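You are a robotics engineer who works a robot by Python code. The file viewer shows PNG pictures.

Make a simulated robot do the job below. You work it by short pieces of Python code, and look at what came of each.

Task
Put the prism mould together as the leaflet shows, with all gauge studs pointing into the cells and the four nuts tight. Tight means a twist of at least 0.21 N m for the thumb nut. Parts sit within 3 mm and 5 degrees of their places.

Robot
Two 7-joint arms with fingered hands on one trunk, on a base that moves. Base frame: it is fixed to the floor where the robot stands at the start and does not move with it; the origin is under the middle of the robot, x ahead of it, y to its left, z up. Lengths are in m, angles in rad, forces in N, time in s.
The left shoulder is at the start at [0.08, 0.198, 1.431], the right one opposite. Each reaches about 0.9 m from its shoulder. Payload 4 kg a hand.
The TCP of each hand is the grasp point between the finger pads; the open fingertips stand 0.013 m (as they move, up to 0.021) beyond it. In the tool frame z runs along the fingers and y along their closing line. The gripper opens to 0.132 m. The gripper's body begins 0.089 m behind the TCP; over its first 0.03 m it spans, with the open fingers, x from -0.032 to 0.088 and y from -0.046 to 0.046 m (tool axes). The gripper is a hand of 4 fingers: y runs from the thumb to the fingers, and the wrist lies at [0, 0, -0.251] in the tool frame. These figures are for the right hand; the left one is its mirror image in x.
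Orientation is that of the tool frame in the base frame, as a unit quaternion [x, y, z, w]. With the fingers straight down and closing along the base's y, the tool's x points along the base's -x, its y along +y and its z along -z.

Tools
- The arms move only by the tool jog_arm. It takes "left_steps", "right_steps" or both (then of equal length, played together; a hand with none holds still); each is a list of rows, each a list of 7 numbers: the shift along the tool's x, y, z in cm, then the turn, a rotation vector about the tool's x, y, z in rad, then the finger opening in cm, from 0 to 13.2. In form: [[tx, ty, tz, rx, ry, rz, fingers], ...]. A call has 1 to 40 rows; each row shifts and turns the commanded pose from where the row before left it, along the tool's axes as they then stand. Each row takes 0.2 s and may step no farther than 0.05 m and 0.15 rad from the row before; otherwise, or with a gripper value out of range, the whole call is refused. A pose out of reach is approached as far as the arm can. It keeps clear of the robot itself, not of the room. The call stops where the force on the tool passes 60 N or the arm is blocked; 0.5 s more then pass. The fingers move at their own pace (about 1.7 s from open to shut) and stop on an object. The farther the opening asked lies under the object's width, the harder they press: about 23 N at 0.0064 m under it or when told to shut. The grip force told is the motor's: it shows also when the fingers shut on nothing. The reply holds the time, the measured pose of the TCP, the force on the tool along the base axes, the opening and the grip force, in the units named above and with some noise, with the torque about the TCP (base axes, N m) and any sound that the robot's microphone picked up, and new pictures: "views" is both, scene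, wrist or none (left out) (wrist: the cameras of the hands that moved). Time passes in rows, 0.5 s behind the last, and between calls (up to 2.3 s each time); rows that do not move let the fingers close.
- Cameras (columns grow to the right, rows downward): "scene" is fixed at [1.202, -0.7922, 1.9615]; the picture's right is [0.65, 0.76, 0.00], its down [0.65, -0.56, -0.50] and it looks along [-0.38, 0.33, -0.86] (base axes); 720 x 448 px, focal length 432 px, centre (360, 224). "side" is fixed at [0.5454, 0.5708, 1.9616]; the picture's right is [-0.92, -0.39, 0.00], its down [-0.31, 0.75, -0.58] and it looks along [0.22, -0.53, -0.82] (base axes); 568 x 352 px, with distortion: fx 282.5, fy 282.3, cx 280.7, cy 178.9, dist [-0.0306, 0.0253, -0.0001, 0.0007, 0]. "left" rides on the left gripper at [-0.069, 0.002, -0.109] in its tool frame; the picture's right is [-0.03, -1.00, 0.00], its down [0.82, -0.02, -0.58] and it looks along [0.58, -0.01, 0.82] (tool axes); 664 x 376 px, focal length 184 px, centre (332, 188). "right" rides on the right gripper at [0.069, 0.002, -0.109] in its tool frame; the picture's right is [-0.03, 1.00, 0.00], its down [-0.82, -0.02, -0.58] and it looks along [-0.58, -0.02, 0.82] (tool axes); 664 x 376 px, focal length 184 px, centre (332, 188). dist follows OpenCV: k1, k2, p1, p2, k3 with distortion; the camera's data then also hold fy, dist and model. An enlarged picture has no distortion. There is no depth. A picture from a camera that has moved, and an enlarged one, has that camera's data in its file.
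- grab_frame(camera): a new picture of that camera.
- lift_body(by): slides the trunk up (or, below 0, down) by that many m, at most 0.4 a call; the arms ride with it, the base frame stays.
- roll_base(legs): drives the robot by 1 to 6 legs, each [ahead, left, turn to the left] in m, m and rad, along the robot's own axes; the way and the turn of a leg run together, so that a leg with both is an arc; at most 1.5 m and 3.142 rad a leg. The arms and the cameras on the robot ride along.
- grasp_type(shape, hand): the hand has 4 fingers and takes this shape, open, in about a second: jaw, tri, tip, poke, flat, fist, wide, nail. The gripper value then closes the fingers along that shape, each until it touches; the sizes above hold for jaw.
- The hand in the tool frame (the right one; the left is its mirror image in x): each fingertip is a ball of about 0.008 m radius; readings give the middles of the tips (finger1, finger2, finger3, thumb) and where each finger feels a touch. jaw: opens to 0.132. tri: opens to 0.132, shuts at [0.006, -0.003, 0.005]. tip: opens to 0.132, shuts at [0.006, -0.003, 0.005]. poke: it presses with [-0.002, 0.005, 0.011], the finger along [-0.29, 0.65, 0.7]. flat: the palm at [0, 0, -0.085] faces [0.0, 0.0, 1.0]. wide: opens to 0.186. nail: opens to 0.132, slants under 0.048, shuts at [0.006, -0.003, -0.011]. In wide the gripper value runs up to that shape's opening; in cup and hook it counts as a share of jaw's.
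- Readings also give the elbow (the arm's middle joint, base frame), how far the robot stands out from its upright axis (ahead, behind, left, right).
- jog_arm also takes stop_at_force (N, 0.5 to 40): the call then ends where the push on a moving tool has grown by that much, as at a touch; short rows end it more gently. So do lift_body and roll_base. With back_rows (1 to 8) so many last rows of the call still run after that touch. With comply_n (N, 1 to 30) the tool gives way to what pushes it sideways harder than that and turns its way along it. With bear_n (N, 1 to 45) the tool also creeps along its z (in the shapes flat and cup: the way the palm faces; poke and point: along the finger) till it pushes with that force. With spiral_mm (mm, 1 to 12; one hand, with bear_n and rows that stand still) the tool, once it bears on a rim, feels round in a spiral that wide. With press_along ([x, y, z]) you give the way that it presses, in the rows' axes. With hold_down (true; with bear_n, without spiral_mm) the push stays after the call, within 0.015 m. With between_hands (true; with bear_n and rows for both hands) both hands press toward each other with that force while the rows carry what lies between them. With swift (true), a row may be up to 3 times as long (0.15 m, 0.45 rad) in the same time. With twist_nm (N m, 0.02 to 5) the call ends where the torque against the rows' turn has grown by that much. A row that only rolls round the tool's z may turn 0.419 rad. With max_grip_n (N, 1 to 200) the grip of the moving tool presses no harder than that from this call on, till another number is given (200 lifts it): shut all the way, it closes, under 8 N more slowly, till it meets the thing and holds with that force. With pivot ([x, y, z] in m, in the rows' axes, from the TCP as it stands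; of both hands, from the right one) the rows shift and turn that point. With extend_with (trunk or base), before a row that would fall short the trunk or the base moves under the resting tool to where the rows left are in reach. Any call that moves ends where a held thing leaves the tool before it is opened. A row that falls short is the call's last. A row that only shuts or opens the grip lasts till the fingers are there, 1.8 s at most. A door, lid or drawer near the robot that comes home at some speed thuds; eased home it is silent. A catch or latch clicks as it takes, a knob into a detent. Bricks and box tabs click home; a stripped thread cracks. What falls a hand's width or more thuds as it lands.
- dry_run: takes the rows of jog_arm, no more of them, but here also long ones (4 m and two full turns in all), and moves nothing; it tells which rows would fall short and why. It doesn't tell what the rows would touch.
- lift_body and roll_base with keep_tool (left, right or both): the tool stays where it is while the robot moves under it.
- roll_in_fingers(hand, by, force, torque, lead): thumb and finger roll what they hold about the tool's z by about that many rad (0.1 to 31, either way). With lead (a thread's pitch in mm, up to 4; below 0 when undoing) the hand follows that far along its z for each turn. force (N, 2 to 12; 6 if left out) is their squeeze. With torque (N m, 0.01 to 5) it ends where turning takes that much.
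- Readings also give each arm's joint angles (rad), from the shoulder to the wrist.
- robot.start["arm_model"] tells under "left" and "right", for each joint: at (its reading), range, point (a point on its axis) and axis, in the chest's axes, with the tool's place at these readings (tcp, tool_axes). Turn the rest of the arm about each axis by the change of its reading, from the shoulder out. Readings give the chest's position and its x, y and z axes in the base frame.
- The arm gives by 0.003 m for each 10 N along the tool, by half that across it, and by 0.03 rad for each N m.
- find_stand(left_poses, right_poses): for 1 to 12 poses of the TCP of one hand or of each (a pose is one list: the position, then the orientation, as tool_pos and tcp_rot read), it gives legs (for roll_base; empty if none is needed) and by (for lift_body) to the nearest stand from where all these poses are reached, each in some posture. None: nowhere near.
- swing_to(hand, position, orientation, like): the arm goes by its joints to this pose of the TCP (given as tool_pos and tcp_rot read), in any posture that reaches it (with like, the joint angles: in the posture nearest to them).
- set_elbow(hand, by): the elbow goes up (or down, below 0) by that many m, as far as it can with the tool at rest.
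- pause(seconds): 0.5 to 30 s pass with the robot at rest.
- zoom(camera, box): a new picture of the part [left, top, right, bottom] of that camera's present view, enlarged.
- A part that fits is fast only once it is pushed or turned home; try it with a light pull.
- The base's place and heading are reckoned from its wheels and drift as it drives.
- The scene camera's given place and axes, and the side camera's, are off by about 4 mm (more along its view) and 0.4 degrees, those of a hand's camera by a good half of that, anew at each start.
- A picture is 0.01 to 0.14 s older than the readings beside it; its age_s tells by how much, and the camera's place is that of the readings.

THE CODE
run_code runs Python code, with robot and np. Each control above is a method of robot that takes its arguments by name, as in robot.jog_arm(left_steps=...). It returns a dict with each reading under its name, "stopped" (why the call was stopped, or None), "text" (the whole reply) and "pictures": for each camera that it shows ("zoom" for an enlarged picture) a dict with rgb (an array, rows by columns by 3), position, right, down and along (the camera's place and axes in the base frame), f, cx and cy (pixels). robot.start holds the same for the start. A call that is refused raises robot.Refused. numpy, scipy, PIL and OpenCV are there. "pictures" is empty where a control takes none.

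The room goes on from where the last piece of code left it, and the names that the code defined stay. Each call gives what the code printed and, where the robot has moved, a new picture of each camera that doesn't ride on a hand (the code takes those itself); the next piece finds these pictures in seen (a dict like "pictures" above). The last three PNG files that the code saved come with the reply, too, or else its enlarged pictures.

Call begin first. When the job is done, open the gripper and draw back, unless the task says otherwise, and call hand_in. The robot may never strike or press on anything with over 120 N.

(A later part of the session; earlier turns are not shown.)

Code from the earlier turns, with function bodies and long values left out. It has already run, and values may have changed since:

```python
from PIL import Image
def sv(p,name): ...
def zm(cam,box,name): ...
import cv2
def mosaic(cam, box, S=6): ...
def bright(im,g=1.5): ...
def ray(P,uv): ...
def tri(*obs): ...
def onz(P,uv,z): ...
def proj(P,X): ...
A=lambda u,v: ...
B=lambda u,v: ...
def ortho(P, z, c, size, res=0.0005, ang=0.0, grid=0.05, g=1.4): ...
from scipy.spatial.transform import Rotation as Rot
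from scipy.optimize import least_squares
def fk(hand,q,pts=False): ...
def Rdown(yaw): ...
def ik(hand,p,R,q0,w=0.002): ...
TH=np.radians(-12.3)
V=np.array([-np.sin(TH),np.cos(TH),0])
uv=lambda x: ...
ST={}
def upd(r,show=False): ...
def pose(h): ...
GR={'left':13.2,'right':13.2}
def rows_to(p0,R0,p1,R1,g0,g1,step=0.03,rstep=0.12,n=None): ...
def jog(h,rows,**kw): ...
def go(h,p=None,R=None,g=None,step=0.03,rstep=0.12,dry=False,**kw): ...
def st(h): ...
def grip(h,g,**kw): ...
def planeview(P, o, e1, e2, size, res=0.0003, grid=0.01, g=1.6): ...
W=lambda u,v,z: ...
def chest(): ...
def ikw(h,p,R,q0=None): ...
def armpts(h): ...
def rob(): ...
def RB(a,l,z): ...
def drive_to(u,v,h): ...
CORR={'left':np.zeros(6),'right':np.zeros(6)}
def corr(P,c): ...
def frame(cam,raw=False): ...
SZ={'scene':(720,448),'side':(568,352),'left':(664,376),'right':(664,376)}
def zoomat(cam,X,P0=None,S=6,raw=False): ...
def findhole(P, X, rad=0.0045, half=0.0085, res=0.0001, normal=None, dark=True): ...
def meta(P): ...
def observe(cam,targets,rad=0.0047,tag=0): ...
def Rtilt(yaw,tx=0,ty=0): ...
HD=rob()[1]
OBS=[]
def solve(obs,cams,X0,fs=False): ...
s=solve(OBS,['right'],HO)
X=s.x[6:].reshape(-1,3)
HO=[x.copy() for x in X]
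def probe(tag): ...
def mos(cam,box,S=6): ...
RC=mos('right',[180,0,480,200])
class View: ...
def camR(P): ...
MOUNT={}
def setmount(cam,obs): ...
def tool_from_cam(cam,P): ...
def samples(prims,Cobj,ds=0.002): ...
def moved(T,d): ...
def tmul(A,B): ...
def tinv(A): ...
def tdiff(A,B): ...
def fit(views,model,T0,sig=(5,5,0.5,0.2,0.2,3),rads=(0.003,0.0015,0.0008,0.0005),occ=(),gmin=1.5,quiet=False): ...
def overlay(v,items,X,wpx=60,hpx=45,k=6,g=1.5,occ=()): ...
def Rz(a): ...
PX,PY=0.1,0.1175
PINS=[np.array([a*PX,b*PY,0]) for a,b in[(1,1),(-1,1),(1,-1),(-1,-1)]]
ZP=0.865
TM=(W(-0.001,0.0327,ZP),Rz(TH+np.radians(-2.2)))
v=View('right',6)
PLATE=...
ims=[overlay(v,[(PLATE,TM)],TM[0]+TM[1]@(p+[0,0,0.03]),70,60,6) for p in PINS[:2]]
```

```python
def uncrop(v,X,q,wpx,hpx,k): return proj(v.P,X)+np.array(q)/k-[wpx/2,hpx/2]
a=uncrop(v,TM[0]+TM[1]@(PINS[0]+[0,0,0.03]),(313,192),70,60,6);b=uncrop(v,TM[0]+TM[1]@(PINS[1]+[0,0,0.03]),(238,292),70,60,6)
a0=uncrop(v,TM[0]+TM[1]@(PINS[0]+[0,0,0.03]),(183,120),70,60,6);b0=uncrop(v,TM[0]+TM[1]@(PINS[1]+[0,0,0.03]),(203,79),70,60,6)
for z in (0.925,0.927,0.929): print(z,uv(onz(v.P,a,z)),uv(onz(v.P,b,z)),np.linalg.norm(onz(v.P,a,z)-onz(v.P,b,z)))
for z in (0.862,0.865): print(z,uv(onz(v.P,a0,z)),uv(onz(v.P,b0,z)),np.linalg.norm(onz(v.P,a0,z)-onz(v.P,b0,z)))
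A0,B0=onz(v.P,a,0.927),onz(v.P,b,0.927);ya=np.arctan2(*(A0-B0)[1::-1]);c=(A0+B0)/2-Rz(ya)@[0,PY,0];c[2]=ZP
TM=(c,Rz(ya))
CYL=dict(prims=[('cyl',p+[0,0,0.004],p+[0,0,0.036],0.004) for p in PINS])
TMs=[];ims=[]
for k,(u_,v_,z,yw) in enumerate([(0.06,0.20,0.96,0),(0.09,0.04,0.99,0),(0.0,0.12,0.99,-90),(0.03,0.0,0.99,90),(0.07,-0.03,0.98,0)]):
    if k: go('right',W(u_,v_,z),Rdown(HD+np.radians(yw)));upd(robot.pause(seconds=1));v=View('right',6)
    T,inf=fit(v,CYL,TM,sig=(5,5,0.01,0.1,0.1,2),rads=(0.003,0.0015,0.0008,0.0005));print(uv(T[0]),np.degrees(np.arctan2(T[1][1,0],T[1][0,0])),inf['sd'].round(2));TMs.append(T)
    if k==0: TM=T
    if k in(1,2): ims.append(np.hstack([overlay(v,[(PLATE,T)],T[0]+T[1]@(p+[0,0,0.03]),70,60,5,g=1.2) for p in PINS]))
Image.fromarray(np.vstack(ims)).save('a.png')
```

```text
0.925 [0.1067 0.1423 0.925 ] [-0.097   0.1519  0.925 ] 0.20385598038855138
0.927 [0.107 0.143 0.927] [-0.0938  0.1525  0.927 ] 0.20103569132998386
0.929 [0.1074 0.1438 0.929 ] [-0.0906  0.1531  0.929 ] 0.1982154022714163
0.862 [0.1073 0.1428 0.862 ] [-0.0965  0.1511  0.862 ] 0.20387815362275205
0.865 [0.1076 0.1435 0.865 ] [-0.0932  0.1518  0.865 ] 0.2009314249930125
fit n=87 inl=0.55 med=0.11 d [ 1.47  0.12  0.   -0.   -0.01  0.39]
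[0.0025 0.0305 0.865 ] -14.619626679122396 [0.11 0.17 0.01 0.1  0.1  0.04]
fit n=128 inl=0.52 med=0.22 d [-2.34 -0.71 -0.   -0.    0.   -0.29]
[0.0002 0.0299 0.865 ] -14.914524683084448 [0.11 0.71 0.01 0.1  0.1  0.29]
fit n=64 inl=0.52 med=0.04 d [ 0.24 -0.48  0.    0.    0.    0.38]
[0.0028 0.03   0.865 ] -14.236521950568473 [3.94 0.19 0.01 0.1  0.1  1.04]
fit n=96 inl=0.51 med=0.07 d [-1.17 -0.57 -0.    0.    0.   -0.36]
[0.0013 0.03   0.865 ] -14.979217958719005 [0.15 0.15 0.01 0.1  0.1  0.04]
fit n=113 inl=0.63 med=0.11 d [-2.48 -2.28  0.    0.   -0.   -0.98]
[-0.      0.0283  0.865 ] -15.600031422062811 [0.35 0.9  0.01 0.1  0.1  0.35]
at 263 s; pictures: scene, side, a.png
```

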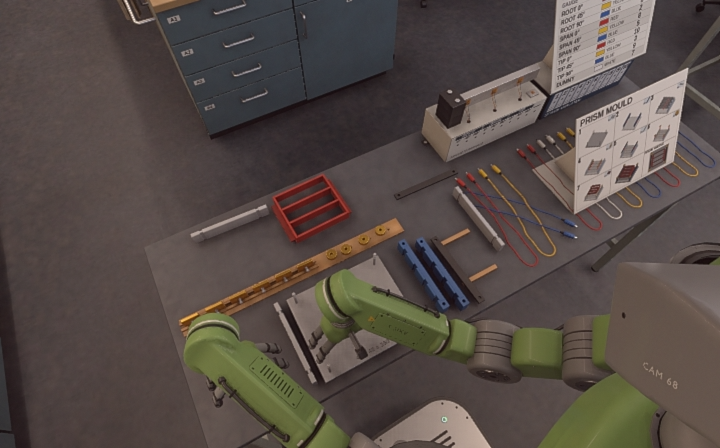

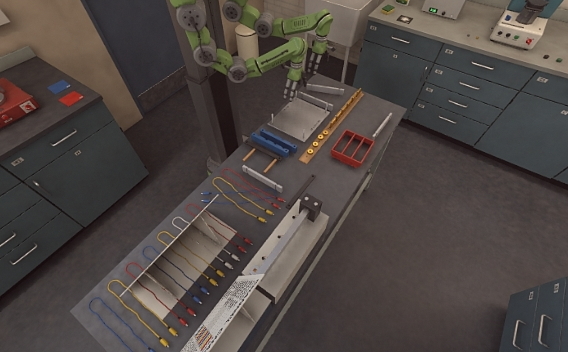

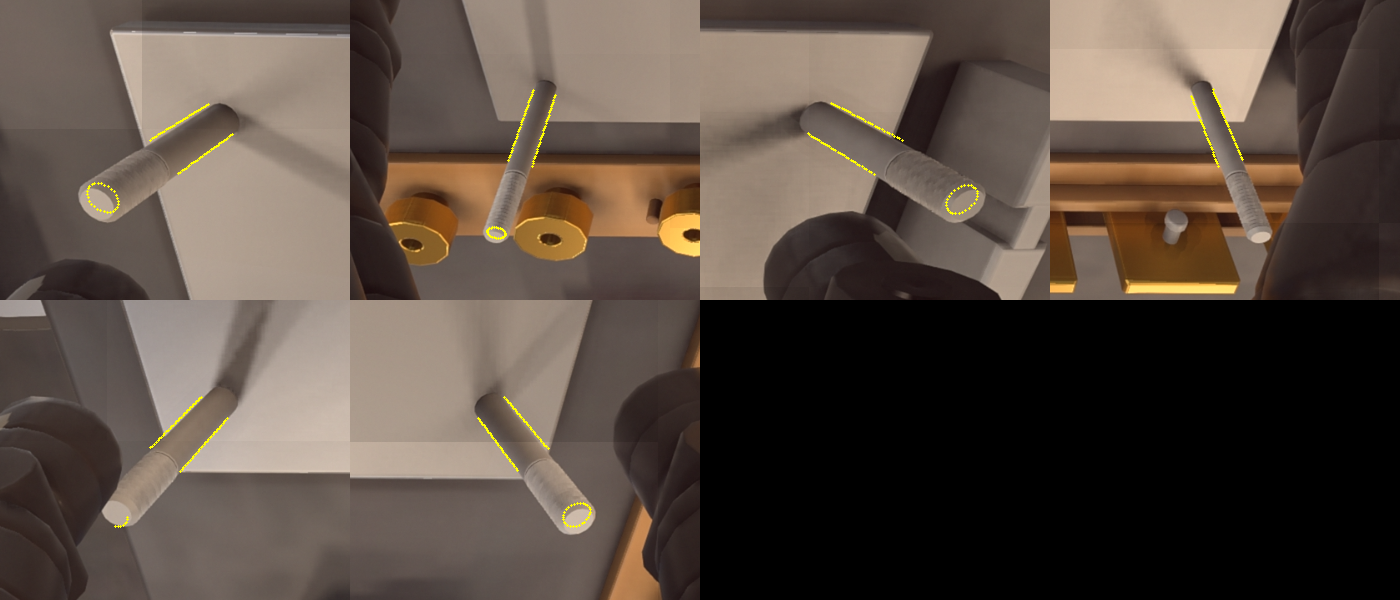

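```python
def mk_plate(r=0.0037,h=0.063,rt=0.0026,ex=None,ey=None):
    pr=[('cyl',p+[0,0,0.003],p+[0,0,0.036],r) for p in PINS]+[('cir',p+[0,0,h],rt) for p in PINS]
    if ex:
        pr+=[('seg',(a*ex,-ey+0.003,0),(a*ex,ey-0.003,0)) for a in(1,-1)]+[('seg',(-ex+0.003,a*ey,0),(ex-0.003,a*ey,0)) for a in(1,-1)]
    return dict(prims=pr)
go('right',W(0.09,0.04,0.99),Rdown(HD));upd(robot.pause(seconds=1));v=View('right',6)
TM=(W(0.001,0.030,ZP),Rz(np.radians(-14.9)))
for r_ in (0.0035,0.0036,0.0037,0.0038):
    for h in (0.062,0.063,0.064):
        T,inf=fit(v,mk_plate(r_,h),TM,sig=(3,3,1,0.15,0.15,1),rads=(0.002,0.001,0.0005),quiet=True);print(r_,h,round(inf['inl'],2),np.sqrt(np.mean(np.minimum(inf['r']**2,0.09))).round(3),inf['d'].round(2))
T,inf=fit(v,mk_plate(),TM,sig=(3,3,1,0.15,0.15,1),rads=(0.002,0.001,0.0005))
def gridded(im,size,res,grid=0.005,g=1.3):
    im=bright(im,g).copy()
    for w in np.arange(np.ceil(size[0][0]/grid-1e-6)*grid,size[0][1]-1e-6,grid):
        c=int((w-size[0][0])/res);im[::4,c]=(0,255,255);cv2.putText(im,'%d'%round(w*1000),(c+1,10),0,0.35,(255,255,0),1)
    for w in np.arange(np.ceil(size[1][0]/grid-1e-6)*grid,size[1][1]-1e-6,grid):
        c=int((w-size[1][0])/res);im[c,::4]=(0,255,255);cv2.putText(im,'%d'%round(w*1000),(1,c-1),0,0.35,(255,255,0),1)
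    return im
def topview(v,T,z,size,res=0.0002,grid=0.005,g=1.3):
    # right = object x, down = object y (mirror image)
    im=v.plane(T[0]+T[1]@[0,0,z],T[1][:,0],T[1][:,1],size,res);return gridded(im,size,res,grid,g) if grid else bright(im,g)
Image.fromarray(np.hstack([topview(v,T,0,((a*0.11-0.018,a*0.11+0.018),(b*0.128-0.018,b*0.128+0.018)),0.0001) for a,b in[(1,1),(-1,1),(1,-1),(-1,-1)]])).save('a.png')
```

```text
0.0035 0.062 0.56 0.207 [ 0.65 -0.17  1.32 -0.02 -0.11  0.1 ]
0.0035 0.063 0.56 0.207 [ 0.66 -0.17  0.41 -0.04 -0.11  0.1 ]
0.0035 0.064 0.58 0.205 [ 0.67 -0.17 -0.5  -0.06 -0.1   0.1 ]
0.0036 0.062 0.65 0.198 [ 0.55 -0.18  1.26 -0.03 -0.1   0.09]
0.0036 0.063 0.65 0.197 [ 0.55 -0.18  0.35 -0.05 -0.09  0.1 ]
0.0036 0.064 0.65 0.198 [ 0.56 -0.17 -0.58 -0.06 -0.09  0.1 ]
0.0037 0.062 0.66 0.183 [ 0.45 -0.15  1.22 -0.04 -0.09  0.09]
0.0037 0.063 0.67 0.18 [ 0.45 -0.15  0.3  -0.05 -0.09  0.09]
0.0037 0.064 0.65 0.185 [ 0.45 -0.14 -0.64 -0.07 -0.08  0.1 ]
0.0038 0.062 0.65 0.197 [ 0.47 -0.14  1.24 -0.04 -0.09  0.09]
0.0038 0.063 0.65 0.193 [ 0.47 -0.13  0.31 -0.06 -0.09  0.09]
0.0038 0.064 0.62 0.198 [ 0.47 -0.13 -0.61 -0.07 -0.08  0.09]
fit n=212 inl=0.67 med=0.10 d [ 0.45 -0.15  0.3  -0.05 -0.09  0.09]
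at 265 s; pictures: scene, side, a.png
```

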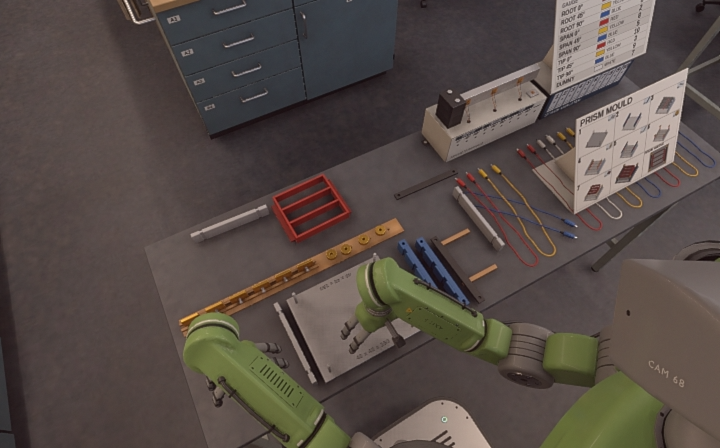

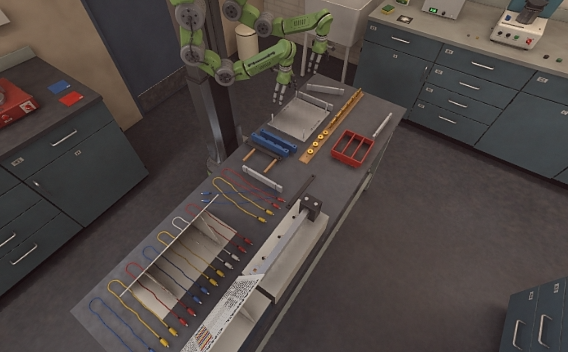

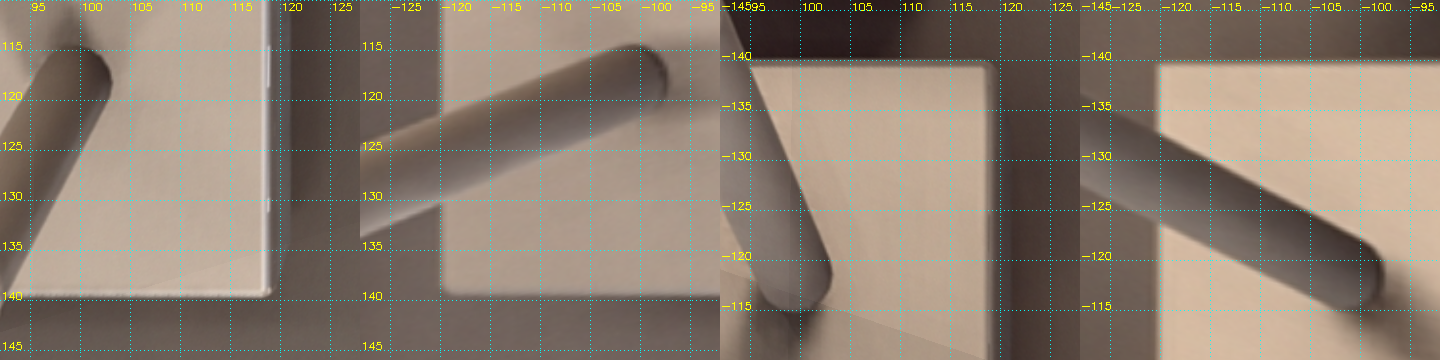

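```python
PY=0.118;PINS=[np.array([a*PX,b*PY,0]) for a,b in[(1,1),(-1,1),(1,-1),(-1,-1)]]
for r_,h,rt in [(0.0037,0.062,0.0026),(0.0037,0.063,0.0026),(0.0037,0.064,0.0026),(0.0036,0.063,0.0026),(0.0038,0.063,0.0026),(0.0037,0.063,0.0028),(0.0037,0.063,0.0024)]:
    T,inf=fit(v,mk_plate(r_,h,rt,0.1196,0.1396),TM,sig=(3,3,1,0.15,0.15,1),rads=(0.002,0.001,0.0005),quiet=True);print(r_,h,rt,round(inf['inl'],2),np.sqrt(np.mean(np.minimum(inf['r']**2,0.09))).round(3),inf['d'].round(2))
PLATE=mk_plate(0.0037,0.063,0.0026,0.1196,0.1396)
def box_edges(lo,hi):
    out=[]
    for ax in range(3):
        o=[i for i in range(3) if i!=ax]
        for a in(lo,hi):
            for b in(lo,hi):
                p=np.zeros(3);p[o[0]]=a[o[0]];p[o[1]]=b[o[1]];q=p.copy();p[ax]=lo[ax];q[ax]=hi[ax];out.append(('seg',p,q))
    return out
mm=lambda *a:np.array(a,float)/1000
WALL=dict(boxes=[(mm(-112,-4,0),mm(112,10,40))]+[(mm(a,-10,0),mm(b,-3,40)) for a,b in[(-112,-84.6),(-71.4,-32.6),(-19.4,19.4),(32.6,71.4),(84.6,112)]],prims=[('cir',mm(a,0,40),0.00472) for a in(100,-100)])
for sx in(1,-1):
    for z in(0,40):
        WALL['prims']+=[('seg',mm(112*sx,-10,z),mm(112*sx,10,z)),('seg',mm(112*sx,-10,z),mm(90*sx,-10,z)),('seg',mm(112*sx,10,z),mm(0,10,z))]
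    WALL['prims']+=[('seg',mm(112*sx,y,0),mm(112*sx,y,40)) for y in(10,-10)]
def wallT(a,b): # a: +x hole
    c=(a+b)/2;c[2]=0.85;return c,Rz(np.arctan2(*(a-b)[1::-1]))
TW=[wallT(HO[1],HO[0]),wallT(HO[3],HO[2])]
go('right',W(0.05,0.25,0.97),Rdown(HD));upd(robot.pause(seconds=1));v=View('right',6)
T,inf=fit(v,PLATE,TM,sig=(2,2,1,0.15,0.15,0.3));print(uv(T[0]))
for i in(0,1):
    T,inf=fit(v,WALL,TW[i],sig=(2,2,1,0.15,0.15,0.3),occ=[(TW[1-i],WALL['boxes'])]);print(inf['sd'].round(2))
    if i==0: T1=T
Image.fromarray(np.hstack([overlay(v,[(WALL,T1),(WALL,T)],T1[0]+T1[1]@mm(a,20,30),130,80,5,g=1.3) for a in(100,-100)])).save('a.png')
```

```text
0.0037 0.062 0.0026 0.83 0.147 [ 0.15 -0.2   0.52 -0.08 -0.12  0.1 ]
0.0037 0.063 0.0026 0.82 0.153 [ 0.08  0.04  0.21 -0.16 -0.03  0.19]
0.0037 0.064 0.0026 0.79 0.146 [ 0.08 -0.03  0.21 -0.11 -0.01  0.16]
0.0036 0.063 0.0026 0.74 0.175 [-0.01  0.04  0.17 -0.15 -0.04  0.18]
0.0038 0.063 0.0026 0.81 0.151 [ 0.07  0.04  0.21 -0.16 -0.03  0.19]
0.0037 0.063 0.0028 0.87 0.159 [ 0.09 -0.03  0.26 -0.13 -0.05  0.15]
0.0037 0.063 0.0024 0.79 0.151 [ 0.07  0.03  0.2  -0.15 -0.02  0.19]
fit n=276 inl=0.77 med=0.10 d [ 1.45 -0.67 -0.26 -0.25 -0.16  0.19]
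[0.0024 0.0293 0.8647]
fit n=239 inl=0.95 med=0.06 d [ 0.55 -0.59 -0.58  0.03  0.04  0.18]
[0.11 0.11 0.28 0.15 0.13 0.04]
fit n=242 inl=0.98 med=0.07 d [ 0.65 -0.73 -0.4  -0.   -0.02  0.21]
[0.1  0.1  0.24 0.12 0.13 0.04]
at 269 s; pictures: scene, side, a.png
```

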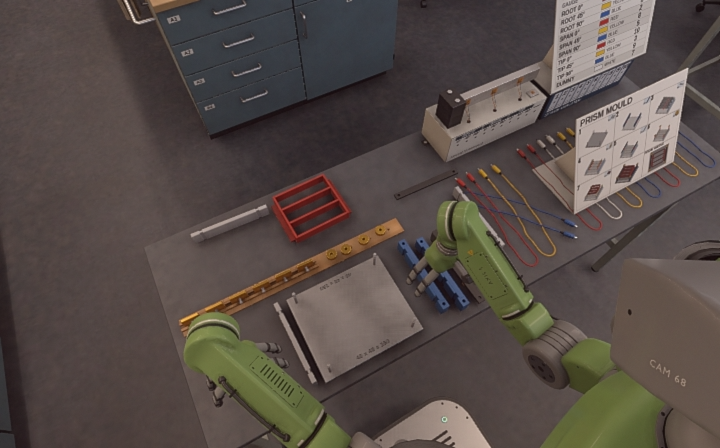

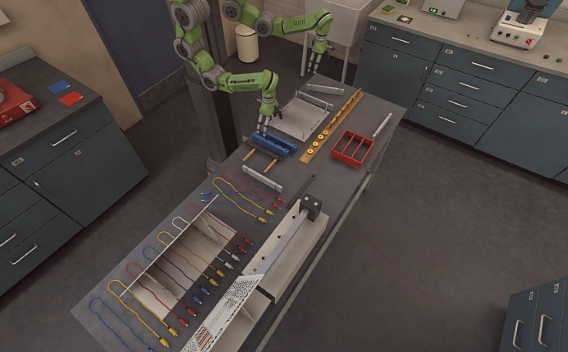

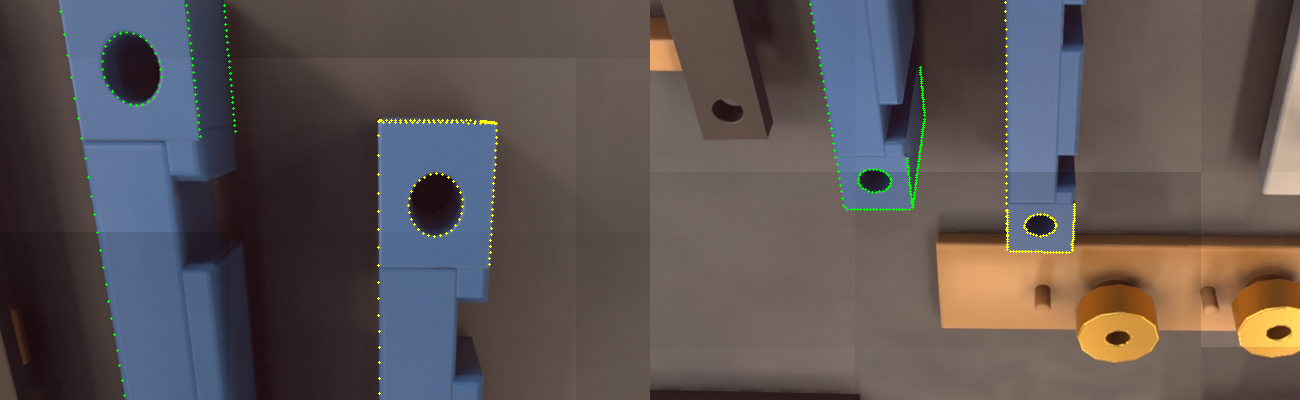

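```python
TM=(W(0.0012,0.0299,ZP),Rz(np.radians(-14.75)))
I3=np.eye(3);FL=np.diag([1.,-1,-1])
def step(h,D,g=None,step=0.02,rstep=0.1,**kw):
    g=GR[h] if g is None else g
    return jog(h,rows_to(np.zeros(3),I3,D[0],D[1],g,g,step,rstep),**kw)
def wstep(h,d,**kw): # shift given in base axes
    return step(h,(pose(h)[1].T@np.array(d,float),I3),**kw)
def settle(t=0.8): return upd(robot.pause(seconds=t))
def look(cam,S=6): settle();return View(cam,S)
def level(T): return T[0],Rz(np.arctan2(T[1][1,0],T[1][0,0]))
def force(h,t=0.8): settle(t);return np.array(ST[h+'_ft_force']),np.array(ST[h+'_wrist_torque'])
def tips(h): print('gap',ST[h+'_finger_gap'],'F',ST[h+'_finger_force'],'tips',(np.array(ST[h+'_fingertips'])*1000).round(1).tolist(),'touch',[None if t is None else (np.array(t)*1000).round(1).tolist() for t in ST.get(h+'_touch',[])] )
_upd=upd
def upd(r,show=False):
    if 'left_tool_pos' in r:
        for k in('left_touch','right_touch'): ST.pop(k,None)
    return _upd(r,show)
G=(mm(0,0,35),FL)
H=tmul(TW[0],(mm(0,0,65),FL))
go('right',H[0]+[0,0,0.02],H[1],g=2.9);go('right',H[0],H[1])
v=look('right');T,inf=fit(v,WALL,TW[0],sig=(2,2,1,0.15,0.15,0.3),occ=[(TW[1],WALL['boxes'])])
D=tmul(tinv(v.Tt),tmul(T,(mm(0,0,60),FL)));print(tdiff((np.zeros(3),I3),D));step('right',D)
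v=look('right');T,inf=fit(v,WALL,TW[0],sig=(2,2,1,0.15,0.15,0.3),occ=[(TW[1],WALL['boxes'])])
D=tmul(tinv(v.Tt),tmul(T,G));print(tdiff((np.zeros(3),I3),D))
F0=force('right');r=step('right',D,step=0.005,stop_at_force=4);print(force('right'),F0);tips('right')
v=look('right');Image.fromarray(overlay(v,[(WALL,T)],v.Tt[0],300,200,3)).save('a.png')
```

```text
fit n=130 inl=0.99 med=0.02 d [ 0.8  -0.09 -0.35 -0.   -0.02  0.05]
[-0.6551 -0.1917  6.2294  0.0458  0.104  -0.3224]
fit n=129 inl=0.98 med=0.02 d [-1.39  0.32  0.45 -0.    0.01 -0.05]
[-0.4777 -0.0664 24.6493  0.0822  0.0068  0.1618]
STOPPED: stopped in row 5 (right hand): the force on the tool changed by as much as was asked; the commanded pose now lies on the row's line, as far along as the tool got
(array([-0.1, -0.7,  0.4]), array([0.  , 0.02, 0.01])) (array([-0.7, -0.1,  0.4]), array([ 0.  , -0.01, -0.01]))
gap 0.0284 F 0.0 tips [[18.3, 21.9, 5.0], [-18.5, 21.5, 5.2], [-17.7, -23.6, 4.9], [18.4, -22.6, 5.0]] touch []
at 277 s; pictures: scene, side, a.png
```

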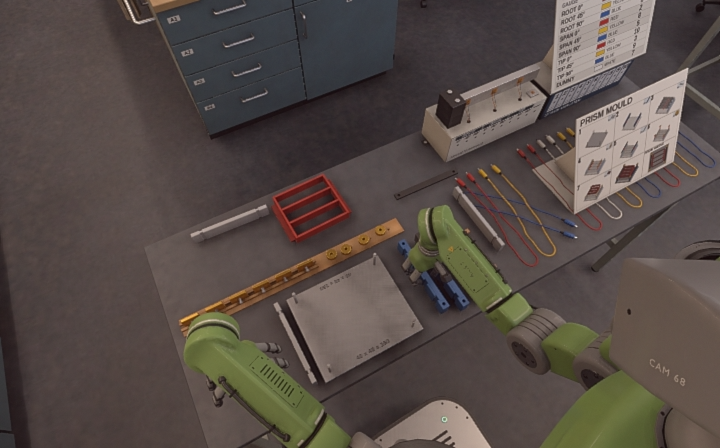

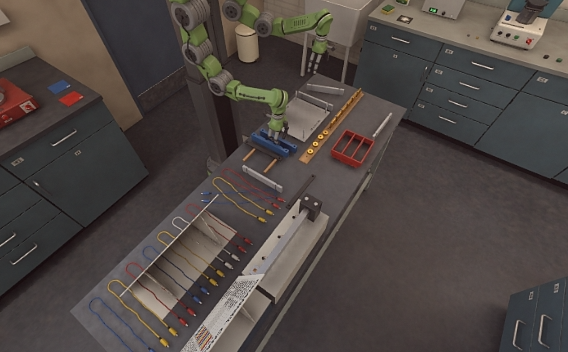

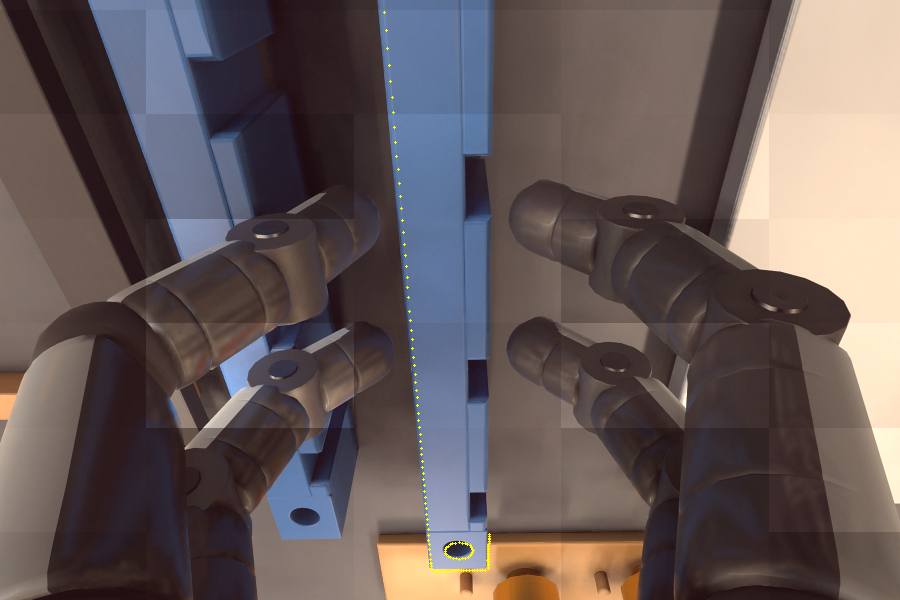

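```python
T,inf=fit(v,WALL,T,sig=(2,2,1,0.15,0.15,0.3),occ=[(TW[1],WALL['boxes'])]);print('tool in wall',tdiff(tmul(T,G),v.Tt))
T2,inf=fit(v,WALL,TW[1],sig=(2,2,1,0.15,0.15,0.3),occ=[(T,WALL['boxes'])]);print(tdiff(T,T2),tdiff(TW[0],TW[1]))
grip('right',2.3);grip('right',0);print(force('right'));tips('right')
v=look('right');T,inf=fit(v,WALL,T,sig=(2,2,1,0.15,0.15,0.3),occ=[(TW[1],WALL['boxes'])]);print('tool in wall',tdiff(tmul(T,G),v.Tt))
IH=tmul(tinv(v.Tt),T)
step('right',(mm(0,0,-10),I3),step=0.004);print(force('right'));tips('right')
v=look('right');T,inf=fit(v,WALL,tmul(v.Tt,IH),sig=(2,2,2,2,2,1),occ=[(TW[1],WALL['boxes'])]);print('tool in wall',tdiff(tmul(T,G),v.Tt),inf['sd'])
Image.fromarray(overlay(v,[(WALL,T)],v.Tt[0],300,200,2.5)).save('a.png')
```

```text
fit n=125 inl=0.99 med=0.02 d [ 0.99  0.96 -0.19 -0.   -0.02  0.16]
tool in wall [-0.2485  0.5504 -4.603   0.0394 -0.1544 -0.185 ]
fit n=102 inl=1.00 med=0.03 d [-0.28  1.28  0.17 -0.04 -0.   -0.01]
[18.6311 49.1037 -0.081  -0.029   0.0069  0.4494] [18.4335 49.1468  0.      0.      0.      0.568 ]
(array([-0.3,  0. ,  0.2]), array([-0.01, -0.03,  0.05]))
gap 0.0151 F 23.2 tips [[18.3, 15.1, 4.3], [-17.8, 16.1, 4.4], [-18.5, -14.2, 4.4], [17.6, -13.9, 5.0]] touch [[18.5, 9.6, 5.0], [-17.9, 9.5, 5.0], [-18.3, -9.9, 4.6], [18.3, -10.0, 4.3]]
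fit n=109 inl=1.00 med=0.02 d [-0.97 -1.23  0.47  0.    0.01  0.03]
tool in wall [-0.4399  0.0389 -3.8312 -0.0374  0.0254 -0.0581]
(array([-0.2,  0.1, -4.1]), array([-0.03,  0.  ,  0.03]))
gap 0.0151 F 23.2 tips [[18.3, 15.1, 4.3], [-17.8, 16.1, 4.4], [-18.5, -14.2, 4.4], [17.6, -13.9, 5.0]] touch [[16.9, 9.7, 4.5], [-18.4, 10.7, 4.1], [-17.9, -10.3, 4.8], [17.9, -10.1, 5.6]]
fit n=110 inl=1.00 med=0.02 d [ 0.04 -0.06  0.32 -0.07  0.   -0.06]
tool in wall [-0.4849  0.0298 -3.5092  0.0345  0.0293 -0.1223] [1.1603 0.7849 1.2971 1.1337 0.6706 0.0956]
at 284 s; pictures: scene, side, a.png
```

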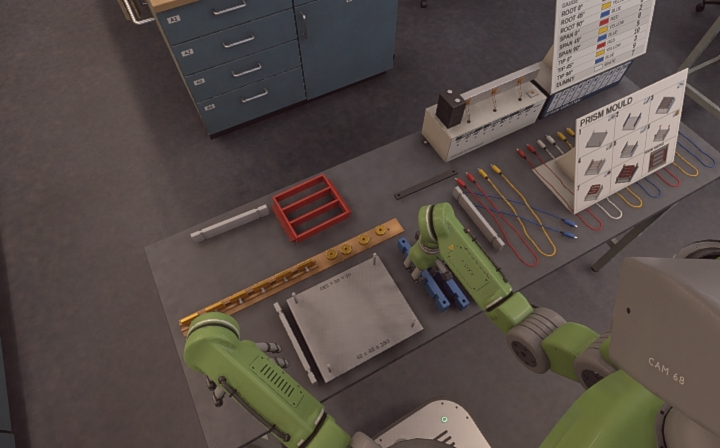

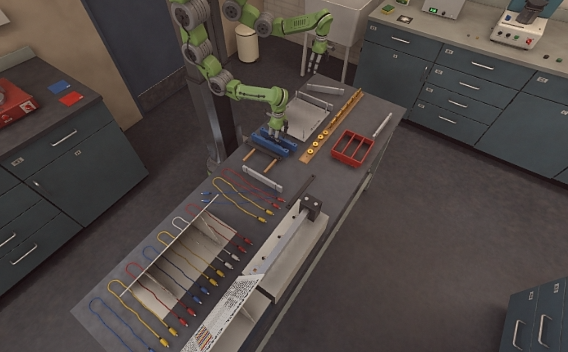

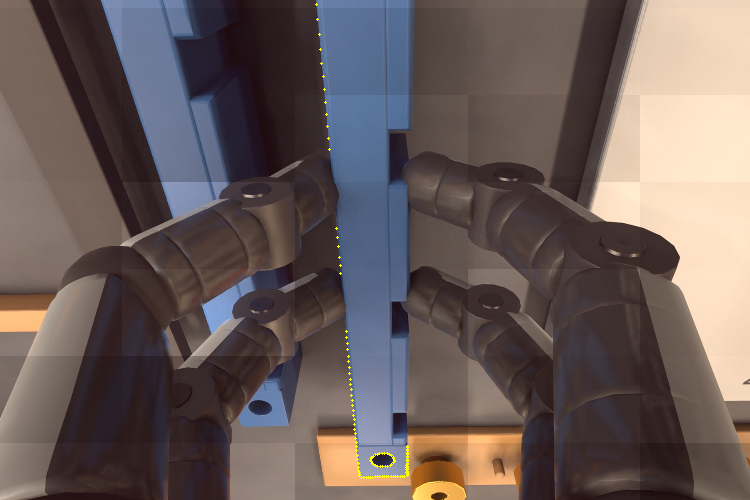

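```python
for xg in(-78,-26,26,78):
    for sx in(1,-1): WALL['prims']+=[('seg',mm(xg+6.6*sx,-9.5,1),mm(xg+6.6*sx,-9.5,36))]
IH=tmul(tinv(v.Tt),T)
ID=(np.zeros(3),I3)
def carry(h,Tobj,IH,**kw):
    Tt=tmul(Tobj,tinv(IH));return go(h,Tt[0],Tt[1],**kw)
step('right',(mm(0,0,-85),I3),step=0.015)
PL=[(mm(0,118,0),I3),(mm(0,-118,0),Rz(np.pi))]
up=lambda T,z:(T[0]+[0,0,z],T[1])
carry('right',tmul(TM,up(PL[0],0.078)),IH,step=0.02)
def align(h,model,IH,target,ref=None,Tref=None,occ=(),osig=(1,1,1,0.7,0.7,0.5),rsig=(2,2,1,0.15,0.15,0.3),show=True):
    v=look(h);ref=PLATE if ref is None else ref;Tref=TM if Tref is None else Tref
    To,i1=fit(v,model,tmul(v.Tt,IH),sig=osig,rads=(0.002,0.001,0.0005),quiet=True)
    Tm,i2=fit(v,ref,Tref,sig=rsig,occ=[(To,model['boxes'])]+[(tmul(Tref,T_),m['boxes']) for m,T_ in occ],quiet=True)
    Td=tmul(Tm,target);D=tmul(tinv(v.Tt),tmul(Td,tmul(tinv(To),v.Tt)))
    if show: print('obj n%d %.2f'%(i1['n'],i1['inl']),i1['d'].round(2),'ref n%d %.2f'%(i2['n'],i2['inl']),i2['d'].round(2),'sd',i2['sd'][[0,1,5]].round(2),'\n   err',tdiff(Td,To).round(2))
    return v,To,Tm,D
v,To,Tm,D=align('right',WALL,IH,up(PL[0],0.068));step('right',D)
v,To,Tm,D=align('right',WALL,IH,up(PL[0],0.068))
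Image.fromarray(overlay(v,[(WALL,To),(PLATE,Tm)],v.Tt[0]+v.Tt[1]@mm(20,30,0),480,280,2.2,g=1.2)).save('a.png')
zm('scene',[340,235,460,345],'b.png')
```

```text
obj n153 0.86 [ 0.05 -0.27  0.28 -0.41 -0.14 -0.12] ref n122 0.86 [-0.51  0.22  1.02 -0.11 -0.02 -0.09] sd [0.34 0.25 0.15] 
   err [ 0.56 -0.35 10.49 -0.04 -0.08 -0.18]
obj n153 0.88 [ 0.11 -0.29  0.3  -0.45 -0.13 -0.13] ref n119 0.86 [ 1.45  0.57  0.53 -0.11 -0.08 -0.19] sd [0.35 0.26 0.15] 
   err [ 0.   -0.04  0.02 -0.09 -0.07 -0.2 ]
at 290 s; pictures: scene, side, a.png, b.png
```

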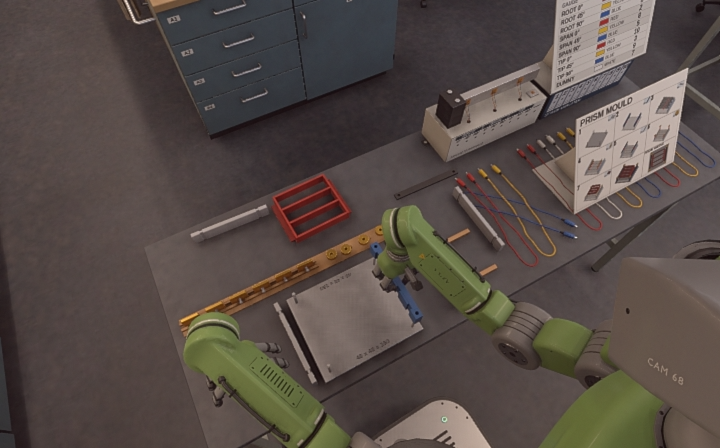

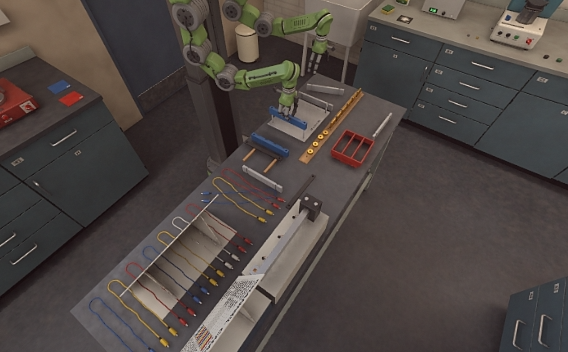

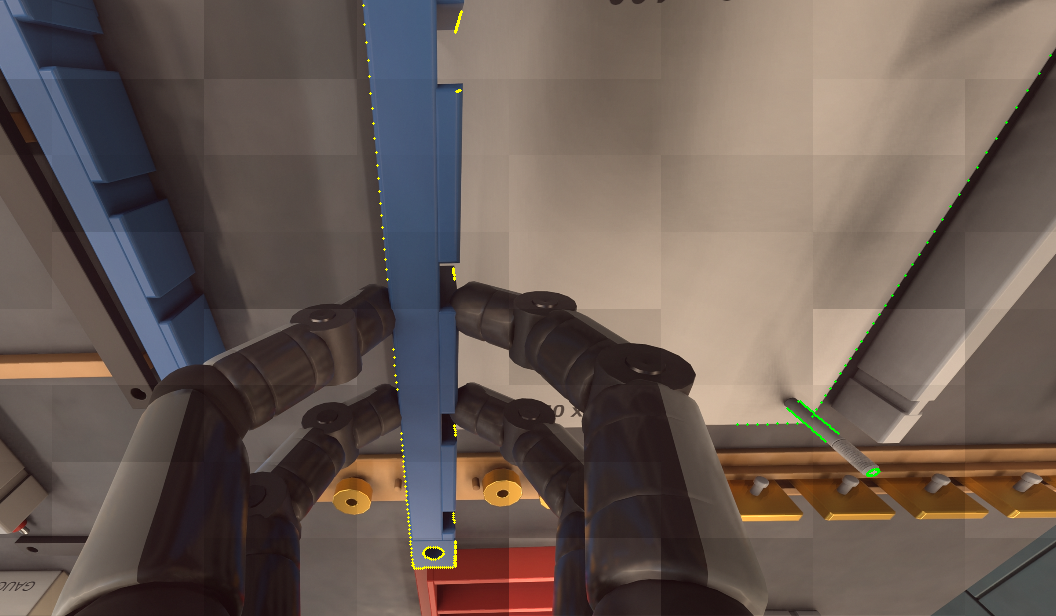

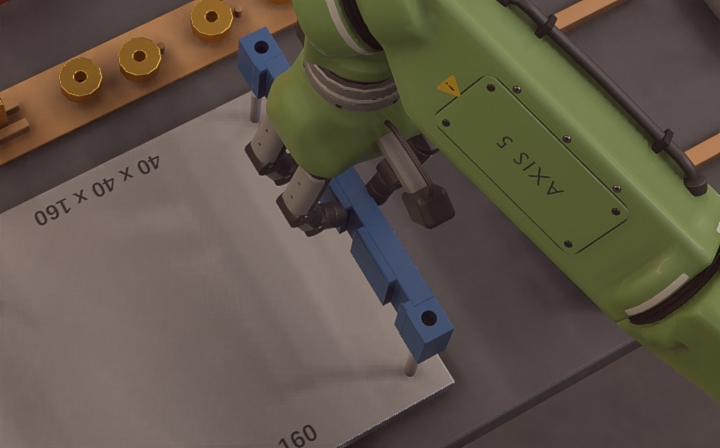

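```python
step('right',D);F0=force('right');z0=pose('right')[0][2]
r=wstep('right',[0,0,-0.02],step=0.002,stop_at_force=4);print(force('right'),F0,(pose('right')[0][2]-z0)*1000)
v,To,Tm,D=align('right',WALL,IH,PL[0])
if not r['stopped']:
    r=wstep('right',[0,0,-0.052],step=0.004,stop_at_force=5);print(force('right'),(pose('right')[0][2]-z0)*1000)
    v,To,Tm,D=align('right',WALL,IH,PL[0])
zm('scene',[340,235,460,345],'b.png')
```

```text
(array([-1.1,  1.9, -4.1]), array([0.01, 0.02, 0.01])) (array([ 0. ,  1.2, -4.6]), array([-0.01,  0.01,  0.04])) -20.79999999999993
obj n151 0.85 [-0.08 -0.22  0.23 -0.38 -0.09 -0.17] ref n134 0.84 [-0.53  0.06 -0.43 -0.08 -0.12 -0.01] sd [0.46 0.17 0.12] 
   err [ 0.36  0.12 48.65 -0.04  0.01  0.13]
STOPPED: stopped in row 13 (right hand): the force on the tool changed by as much as was asked; the commanded pose now lies on the row's line, as far along as the tool got
(array([-0.7,  0.2, -4.1]), array([ 0.01,  0.03, -0.02])) -66.29999999999991
obj n149 0.74 [ 0.37  0.11 -0.   -0.3   0.03 -0.53] ref n151 0.74 [-0.11  1.27  0.11 -0.16 -0.06 -0.09] sd [0.25 0.11 0.08] 
   err [-0.23  0.22  1.6   0.1   0.11 -0.17]
at 300 s; pictures: scene, side, b.png
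```

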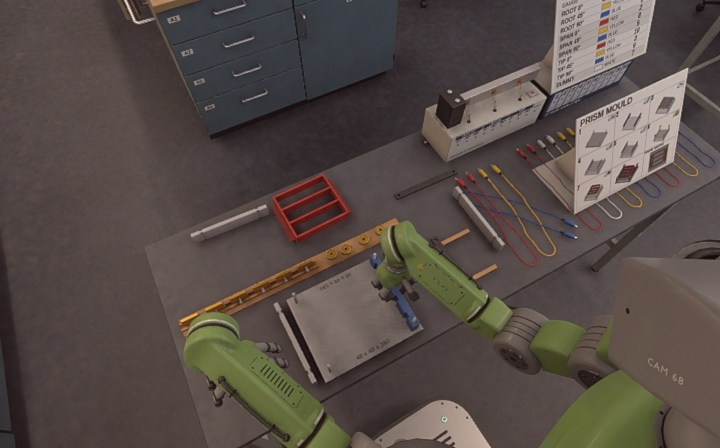

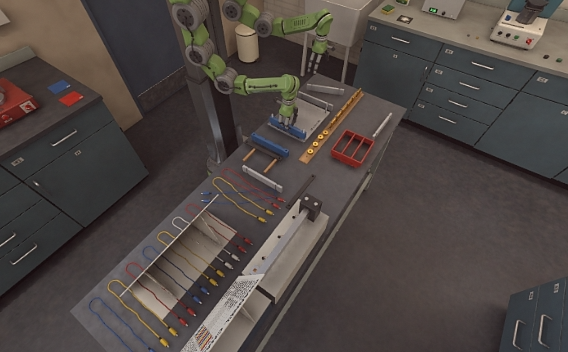

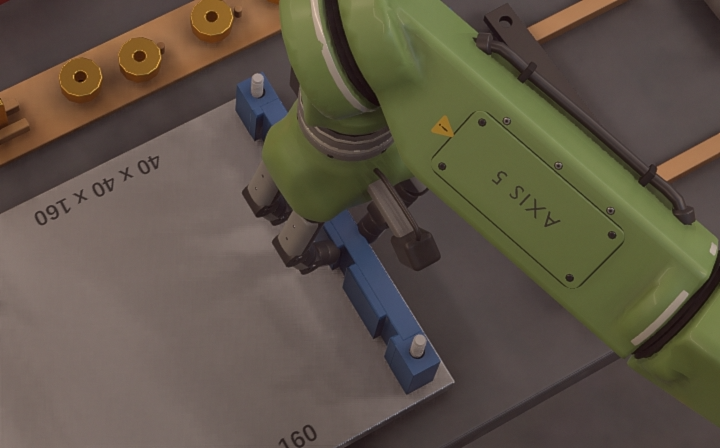

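```python
wstep('right',TM[1]@mm(0.2,0.5,-2.2));print(force('right'))
grip('right',2.2);grip('right',3.2);wstep('right',[0,0,0.06])
def pick(h,model,T,G,g_open,occ=(),hover=0.025,sig=(2,2,1,0.15,0.15,0.5),fine=True,rads=(0.003,0.0015,0.0008,0.0005)):
    H=up(tmul(T,G),hover)
    go(h,H[0]+[0,0,0.03],H[1],g=g_open);go(h,H[0],H[1])
    v=look(h);T,inf=fit(v,model,T,sig=sig,occ=occ,rads=rads)
    D=tmul(tinv(v.Tt),up(tmul(level(T),G),hover*0.7));step(h,D)
    v=look(h);T,inf=fit(v,model,T,sig=sig,occ=occ)
    D=tmul(tinv(v.Tt),tmul(level(T),G));print('to grasp',tdiff(ID,D).round(2));return v,T,D
def close_lift(h,model,T,G,lift=0.01,occ=(),pre=None,sig=(2,2,1,0.15,0.15,0.5),**kw):
    if pre: grip(h,pre)
    grip(h,0,**kw);v=look(h);T,inf=fit(v,model,T,sig=sig,occ=occ);IH=tmul(tinv(v.Tt),T);print('tool in obj',tdiff(tmul(T,G),v.Tt).round(2));tips(h)
    wstep(h,[0,0,lift],step=0.004);v=look(h);print('F',ST[h+'_ft_force'],ST[h+'_wrist_torque'])
    T,inf=fit(v,model,tmul(v.Tt,IH),sig=(1,1,1,0.7,0.7,0.5));return v,T,tmul(tinv(v.Tt),T)
G=(mm(0,0,37),FL)
go('right',pose('right')[0]+0.12*V)
v,T,D=pick('right',WALL,TW[1],G,2.9)
r=step('right',D,step=0.005,stop_at_force=4)
v,T,IH=close_lift('right',WALL,T,G,pre=2.3)
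Image.fromarray(overlay(v,[(WALL,T)],v.Tt[0],300,200,2)).save('a.png')
```

```text
(array([-1.8,  0.5, -3.1]), array([0.01, 0.01, 0.05]))
fit n=184 inl=0.71 med=0.04 d [ 0.82  0.4   1.56 -0.01  0.04  0.03]
fit n=177 inl=0.88 med=0.07 d [ 0.63 -1.02 -0.52 -0.01 -0.03 -0.18]
to grasp [ 0.83  0.39 16.82  0.09 -0.19  0.15]
fit n=159 inl=0.87 med=0.09 d [-1.53  1.06  0.35  0.   -0.01  0.38]
tool in obj [-0.15  0.01  0.74  0.19 -0.21  0.26]
gap 0.0213 F 22.6 tips [[17.4, 15.2, 4.0], [-17.5, 15.3, 4.5], [-18.5, -14.7, 4.5], [17.6, -15.4, 2.0]] touch [[18.4, 10.3, 2.7], [-18.2, 9.8, 3.9], [-17.7, -9.3, 3.5], [19.6, -10.3, 3.4]]
F [0.2, -0.6, -4.4] [0.0, 0.0, 0.0]
fit n=159 inl=0.98 med=0.06 d [ 0.02 -0.13  0.71 -0.54 -0.4   0.15]
at 316 s; pictures: scene, side, a.png
```

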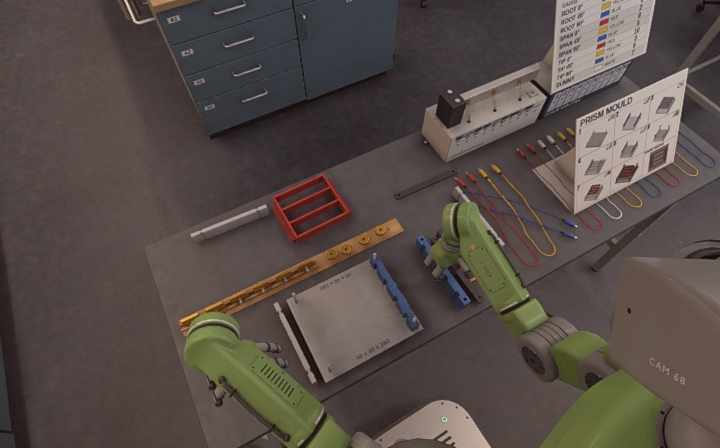

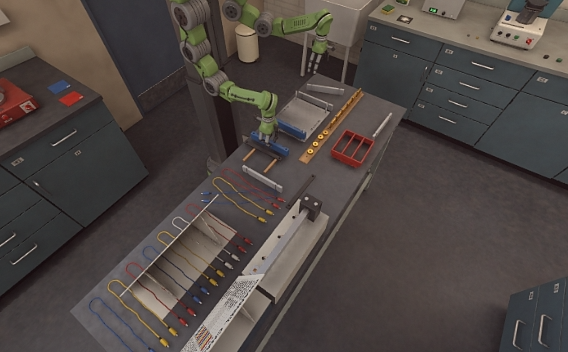

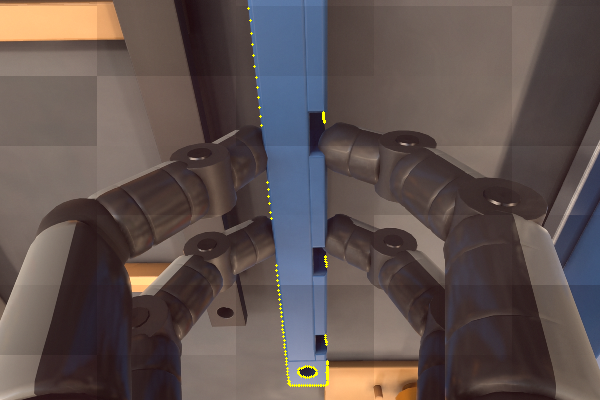

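```python
wstep('right',[0,0,0.095],step=0.015)
go('left',W(0.03,-0.43,1.02),Rdown(HD))
carry('right',tmul(TM,(mm(0,30,92),Rz(np.pi/2))),IH,step=0.02)
carry('right',tmul(TM,(mm(0,-100,92),Rz(np.pi*0.98))),IH,step=0.02)
carry('right',tmul(TM,up(PL[1],0.078)),IH,step=0.02);st('right')
OCC=[(WALL,PL[0])]
v,To,Tm,D=align('right',WALL,IH,up(PL[1],0.068),occ=OCC);step('right',D)
v,To,Tm,D=align('right',WALL,IH,up(PL[1],0.068),occ=OCC)
Image.fromarray(overlay(v,[(WALL,To),(PLATE,Tm),(WALL,tmul(Tm,PL[0]))],v.Tt[0]+v.Tt[1]@mm(20,30,0),480,280,1.8,g=1.2)).save('a.png')
```

```text
right p [ 0.8901 -0.6519  0.9788] uv [-0.0023 -0.0874] yaw -15.40 z [ 0.0083 -0.0132 -0.9999] F [0.6, -0.6, -4.3] T [-0.01, 0.0, -0.01] gap 0.0215 22.9 q [-0.749, 0.382, 0.677, 0.646, 2.436, 2.107, -1.496]
obj n159 0.97 [ 0.04 -0.09  0.13 -0.17 -0.2  -0.07] ref n32 0.59 [-0.04  0.37  0.2   0.01 -0.    0.01] sd [0.91 1.2  0.28] 
   err [-1.71 -1.2  10.58 -0.32 -0.02 -0.4 ]
obj n159 0.98 [ 0.04 -0.09  0.12 -0.18 -0.19 -0.07] ref n33 0.61 [-0.72  0.39  0.09  0.01  0.    0.03] sd [0.91 1.23 0.27] 
   err [ 0.51  0.32  0.79  0.08 -0.24  0.19]
at 330 s; pictures: scene, side, a.png
```

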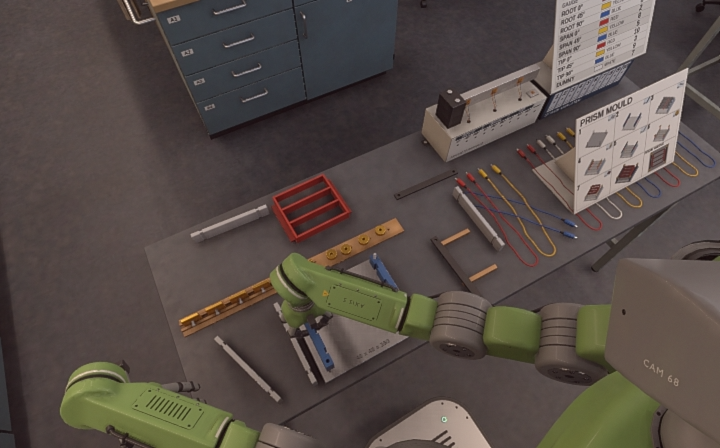

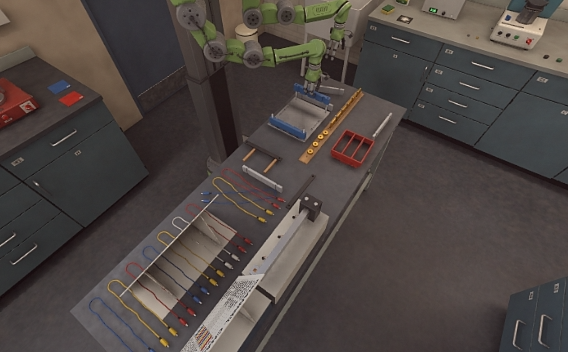

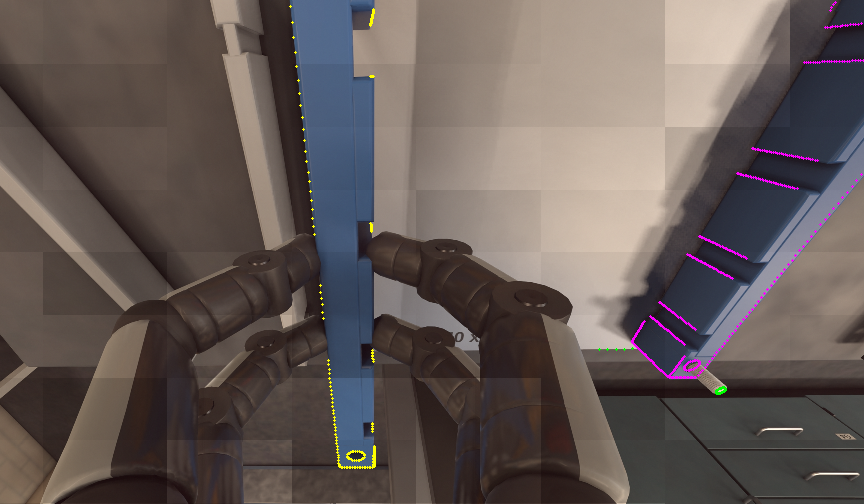

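```python
def xf(model,T):
    pr=[]
    for p in model['prims']:
        f=lambda x:T[0]+T[1]@np.array(x,float)
        pr.append(('seg',f(p[1]),f(p[2])) if p[0]=='seg' else ('cir',f(p[1]),p[2]) if p[0]=='cir' else ('cyl',f(p[1]),f(p[2]),p[3]))
    bx=[]
    for lo,hi in model.get('boxes',[]):
        a,b=T[0]+T[1]@lo,T[0]+T[1]@hi;bx.append((np.minimum(a,b),np.maximum(a,b)))
    return dict(prims=pr,boxes=bx)
def join(*ms): return dict(prims=sum([m['prims'] for m in ms],[]),boxes=sum([m.get('boxes',[]) for m in ms],[]))
wstep('right',TM[1]@mm(-15,32,0))
v,To,Tm,D=align('right',WALL,IH,up(PL[1],0.068),occ=OCC)
Tw,inf=fit(v,WALL,tmul(Tm,PL[0]),sig=(1,1,0.3,0.05,0.05,0.5));print('wall 1 in mould',tdiff(tmul(Tm,PL[0]),Tw))
Image.fromarray(overlay(v,[(WALL,To),(PLATE,Tm),(WALL,Tw)],v.Tt[0]+v.Tt[1]@mm(20,30,0),480,280,1.8,g=1.2)).save('a.png')
step('right',D,step=0.01);F0=force('right');z0=pose('right')[0][2]
r=wstep('right',[0,0,-0.02],step=0.002,stop_at_force=4);print(force('right'),F0,(pose('right')[0][2]-z0)*1000)
if not r['stopped']:
    r=wstep('right',[0,0,-0.052],step=0.004,stop_at_force=5);print(force('right'),(pose('right')[0][2]-z0)*1000)
v,To,Tm,D=align('right',WALL,IH,PL[1],occ=OCC)
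zm('scene',[260,275,380,390],'b.png')
```

```text
obj n159 0.98 [ 0.05 -0.07  0.09 -0.1  -0.18 -0.09] ref n162 0.70 [-1.03 -0.79  0.55  0.01 -0.02 -0.07] sd [0.11 0.13 0.05] 
   err [ 15.14 -32.33  -0.94   0.15  -0.21   0.15]
fit n=333 inl=0.71 med=0.15 d [ 1.12  0.4   0.62 -0.   -0.02 -0.1 ]
wall 1 in mould [ 1.1183  0.4001  0.6225 -0.0049 -0.0168 -0.0992]
(array([-1.1,  1.3, -4.3]), array([ 0.02,  0.07, -0.05])) (array([-0.7,  0.9, -3.3]), array([-0.03, -0.03,  0.01])) -20.199999999999996
STOPPED: stopped in row 13 (right hand): the force on the tool changed by as much as was asked; the commanded pose now lies on the row's line, as far along as the tool got
(array([-1.6,  0.7, -4.5]), array([-0.05, -0.01, -0.03])) -65.5
obj n159 0.94 [ 0.17 -0.31  0.02 -0.53 -0.34 -0.31] ref n91 0.80 [-1.82  0.53 -0.2   0.12 -0.01 -0.02] sd [0.27 0.12 0.07] 
   err [ 0.13 -0.13  4.08 -0.16  0.15 -0.07]
at 342 s; pictures: scene, side, a.png, b.png
```

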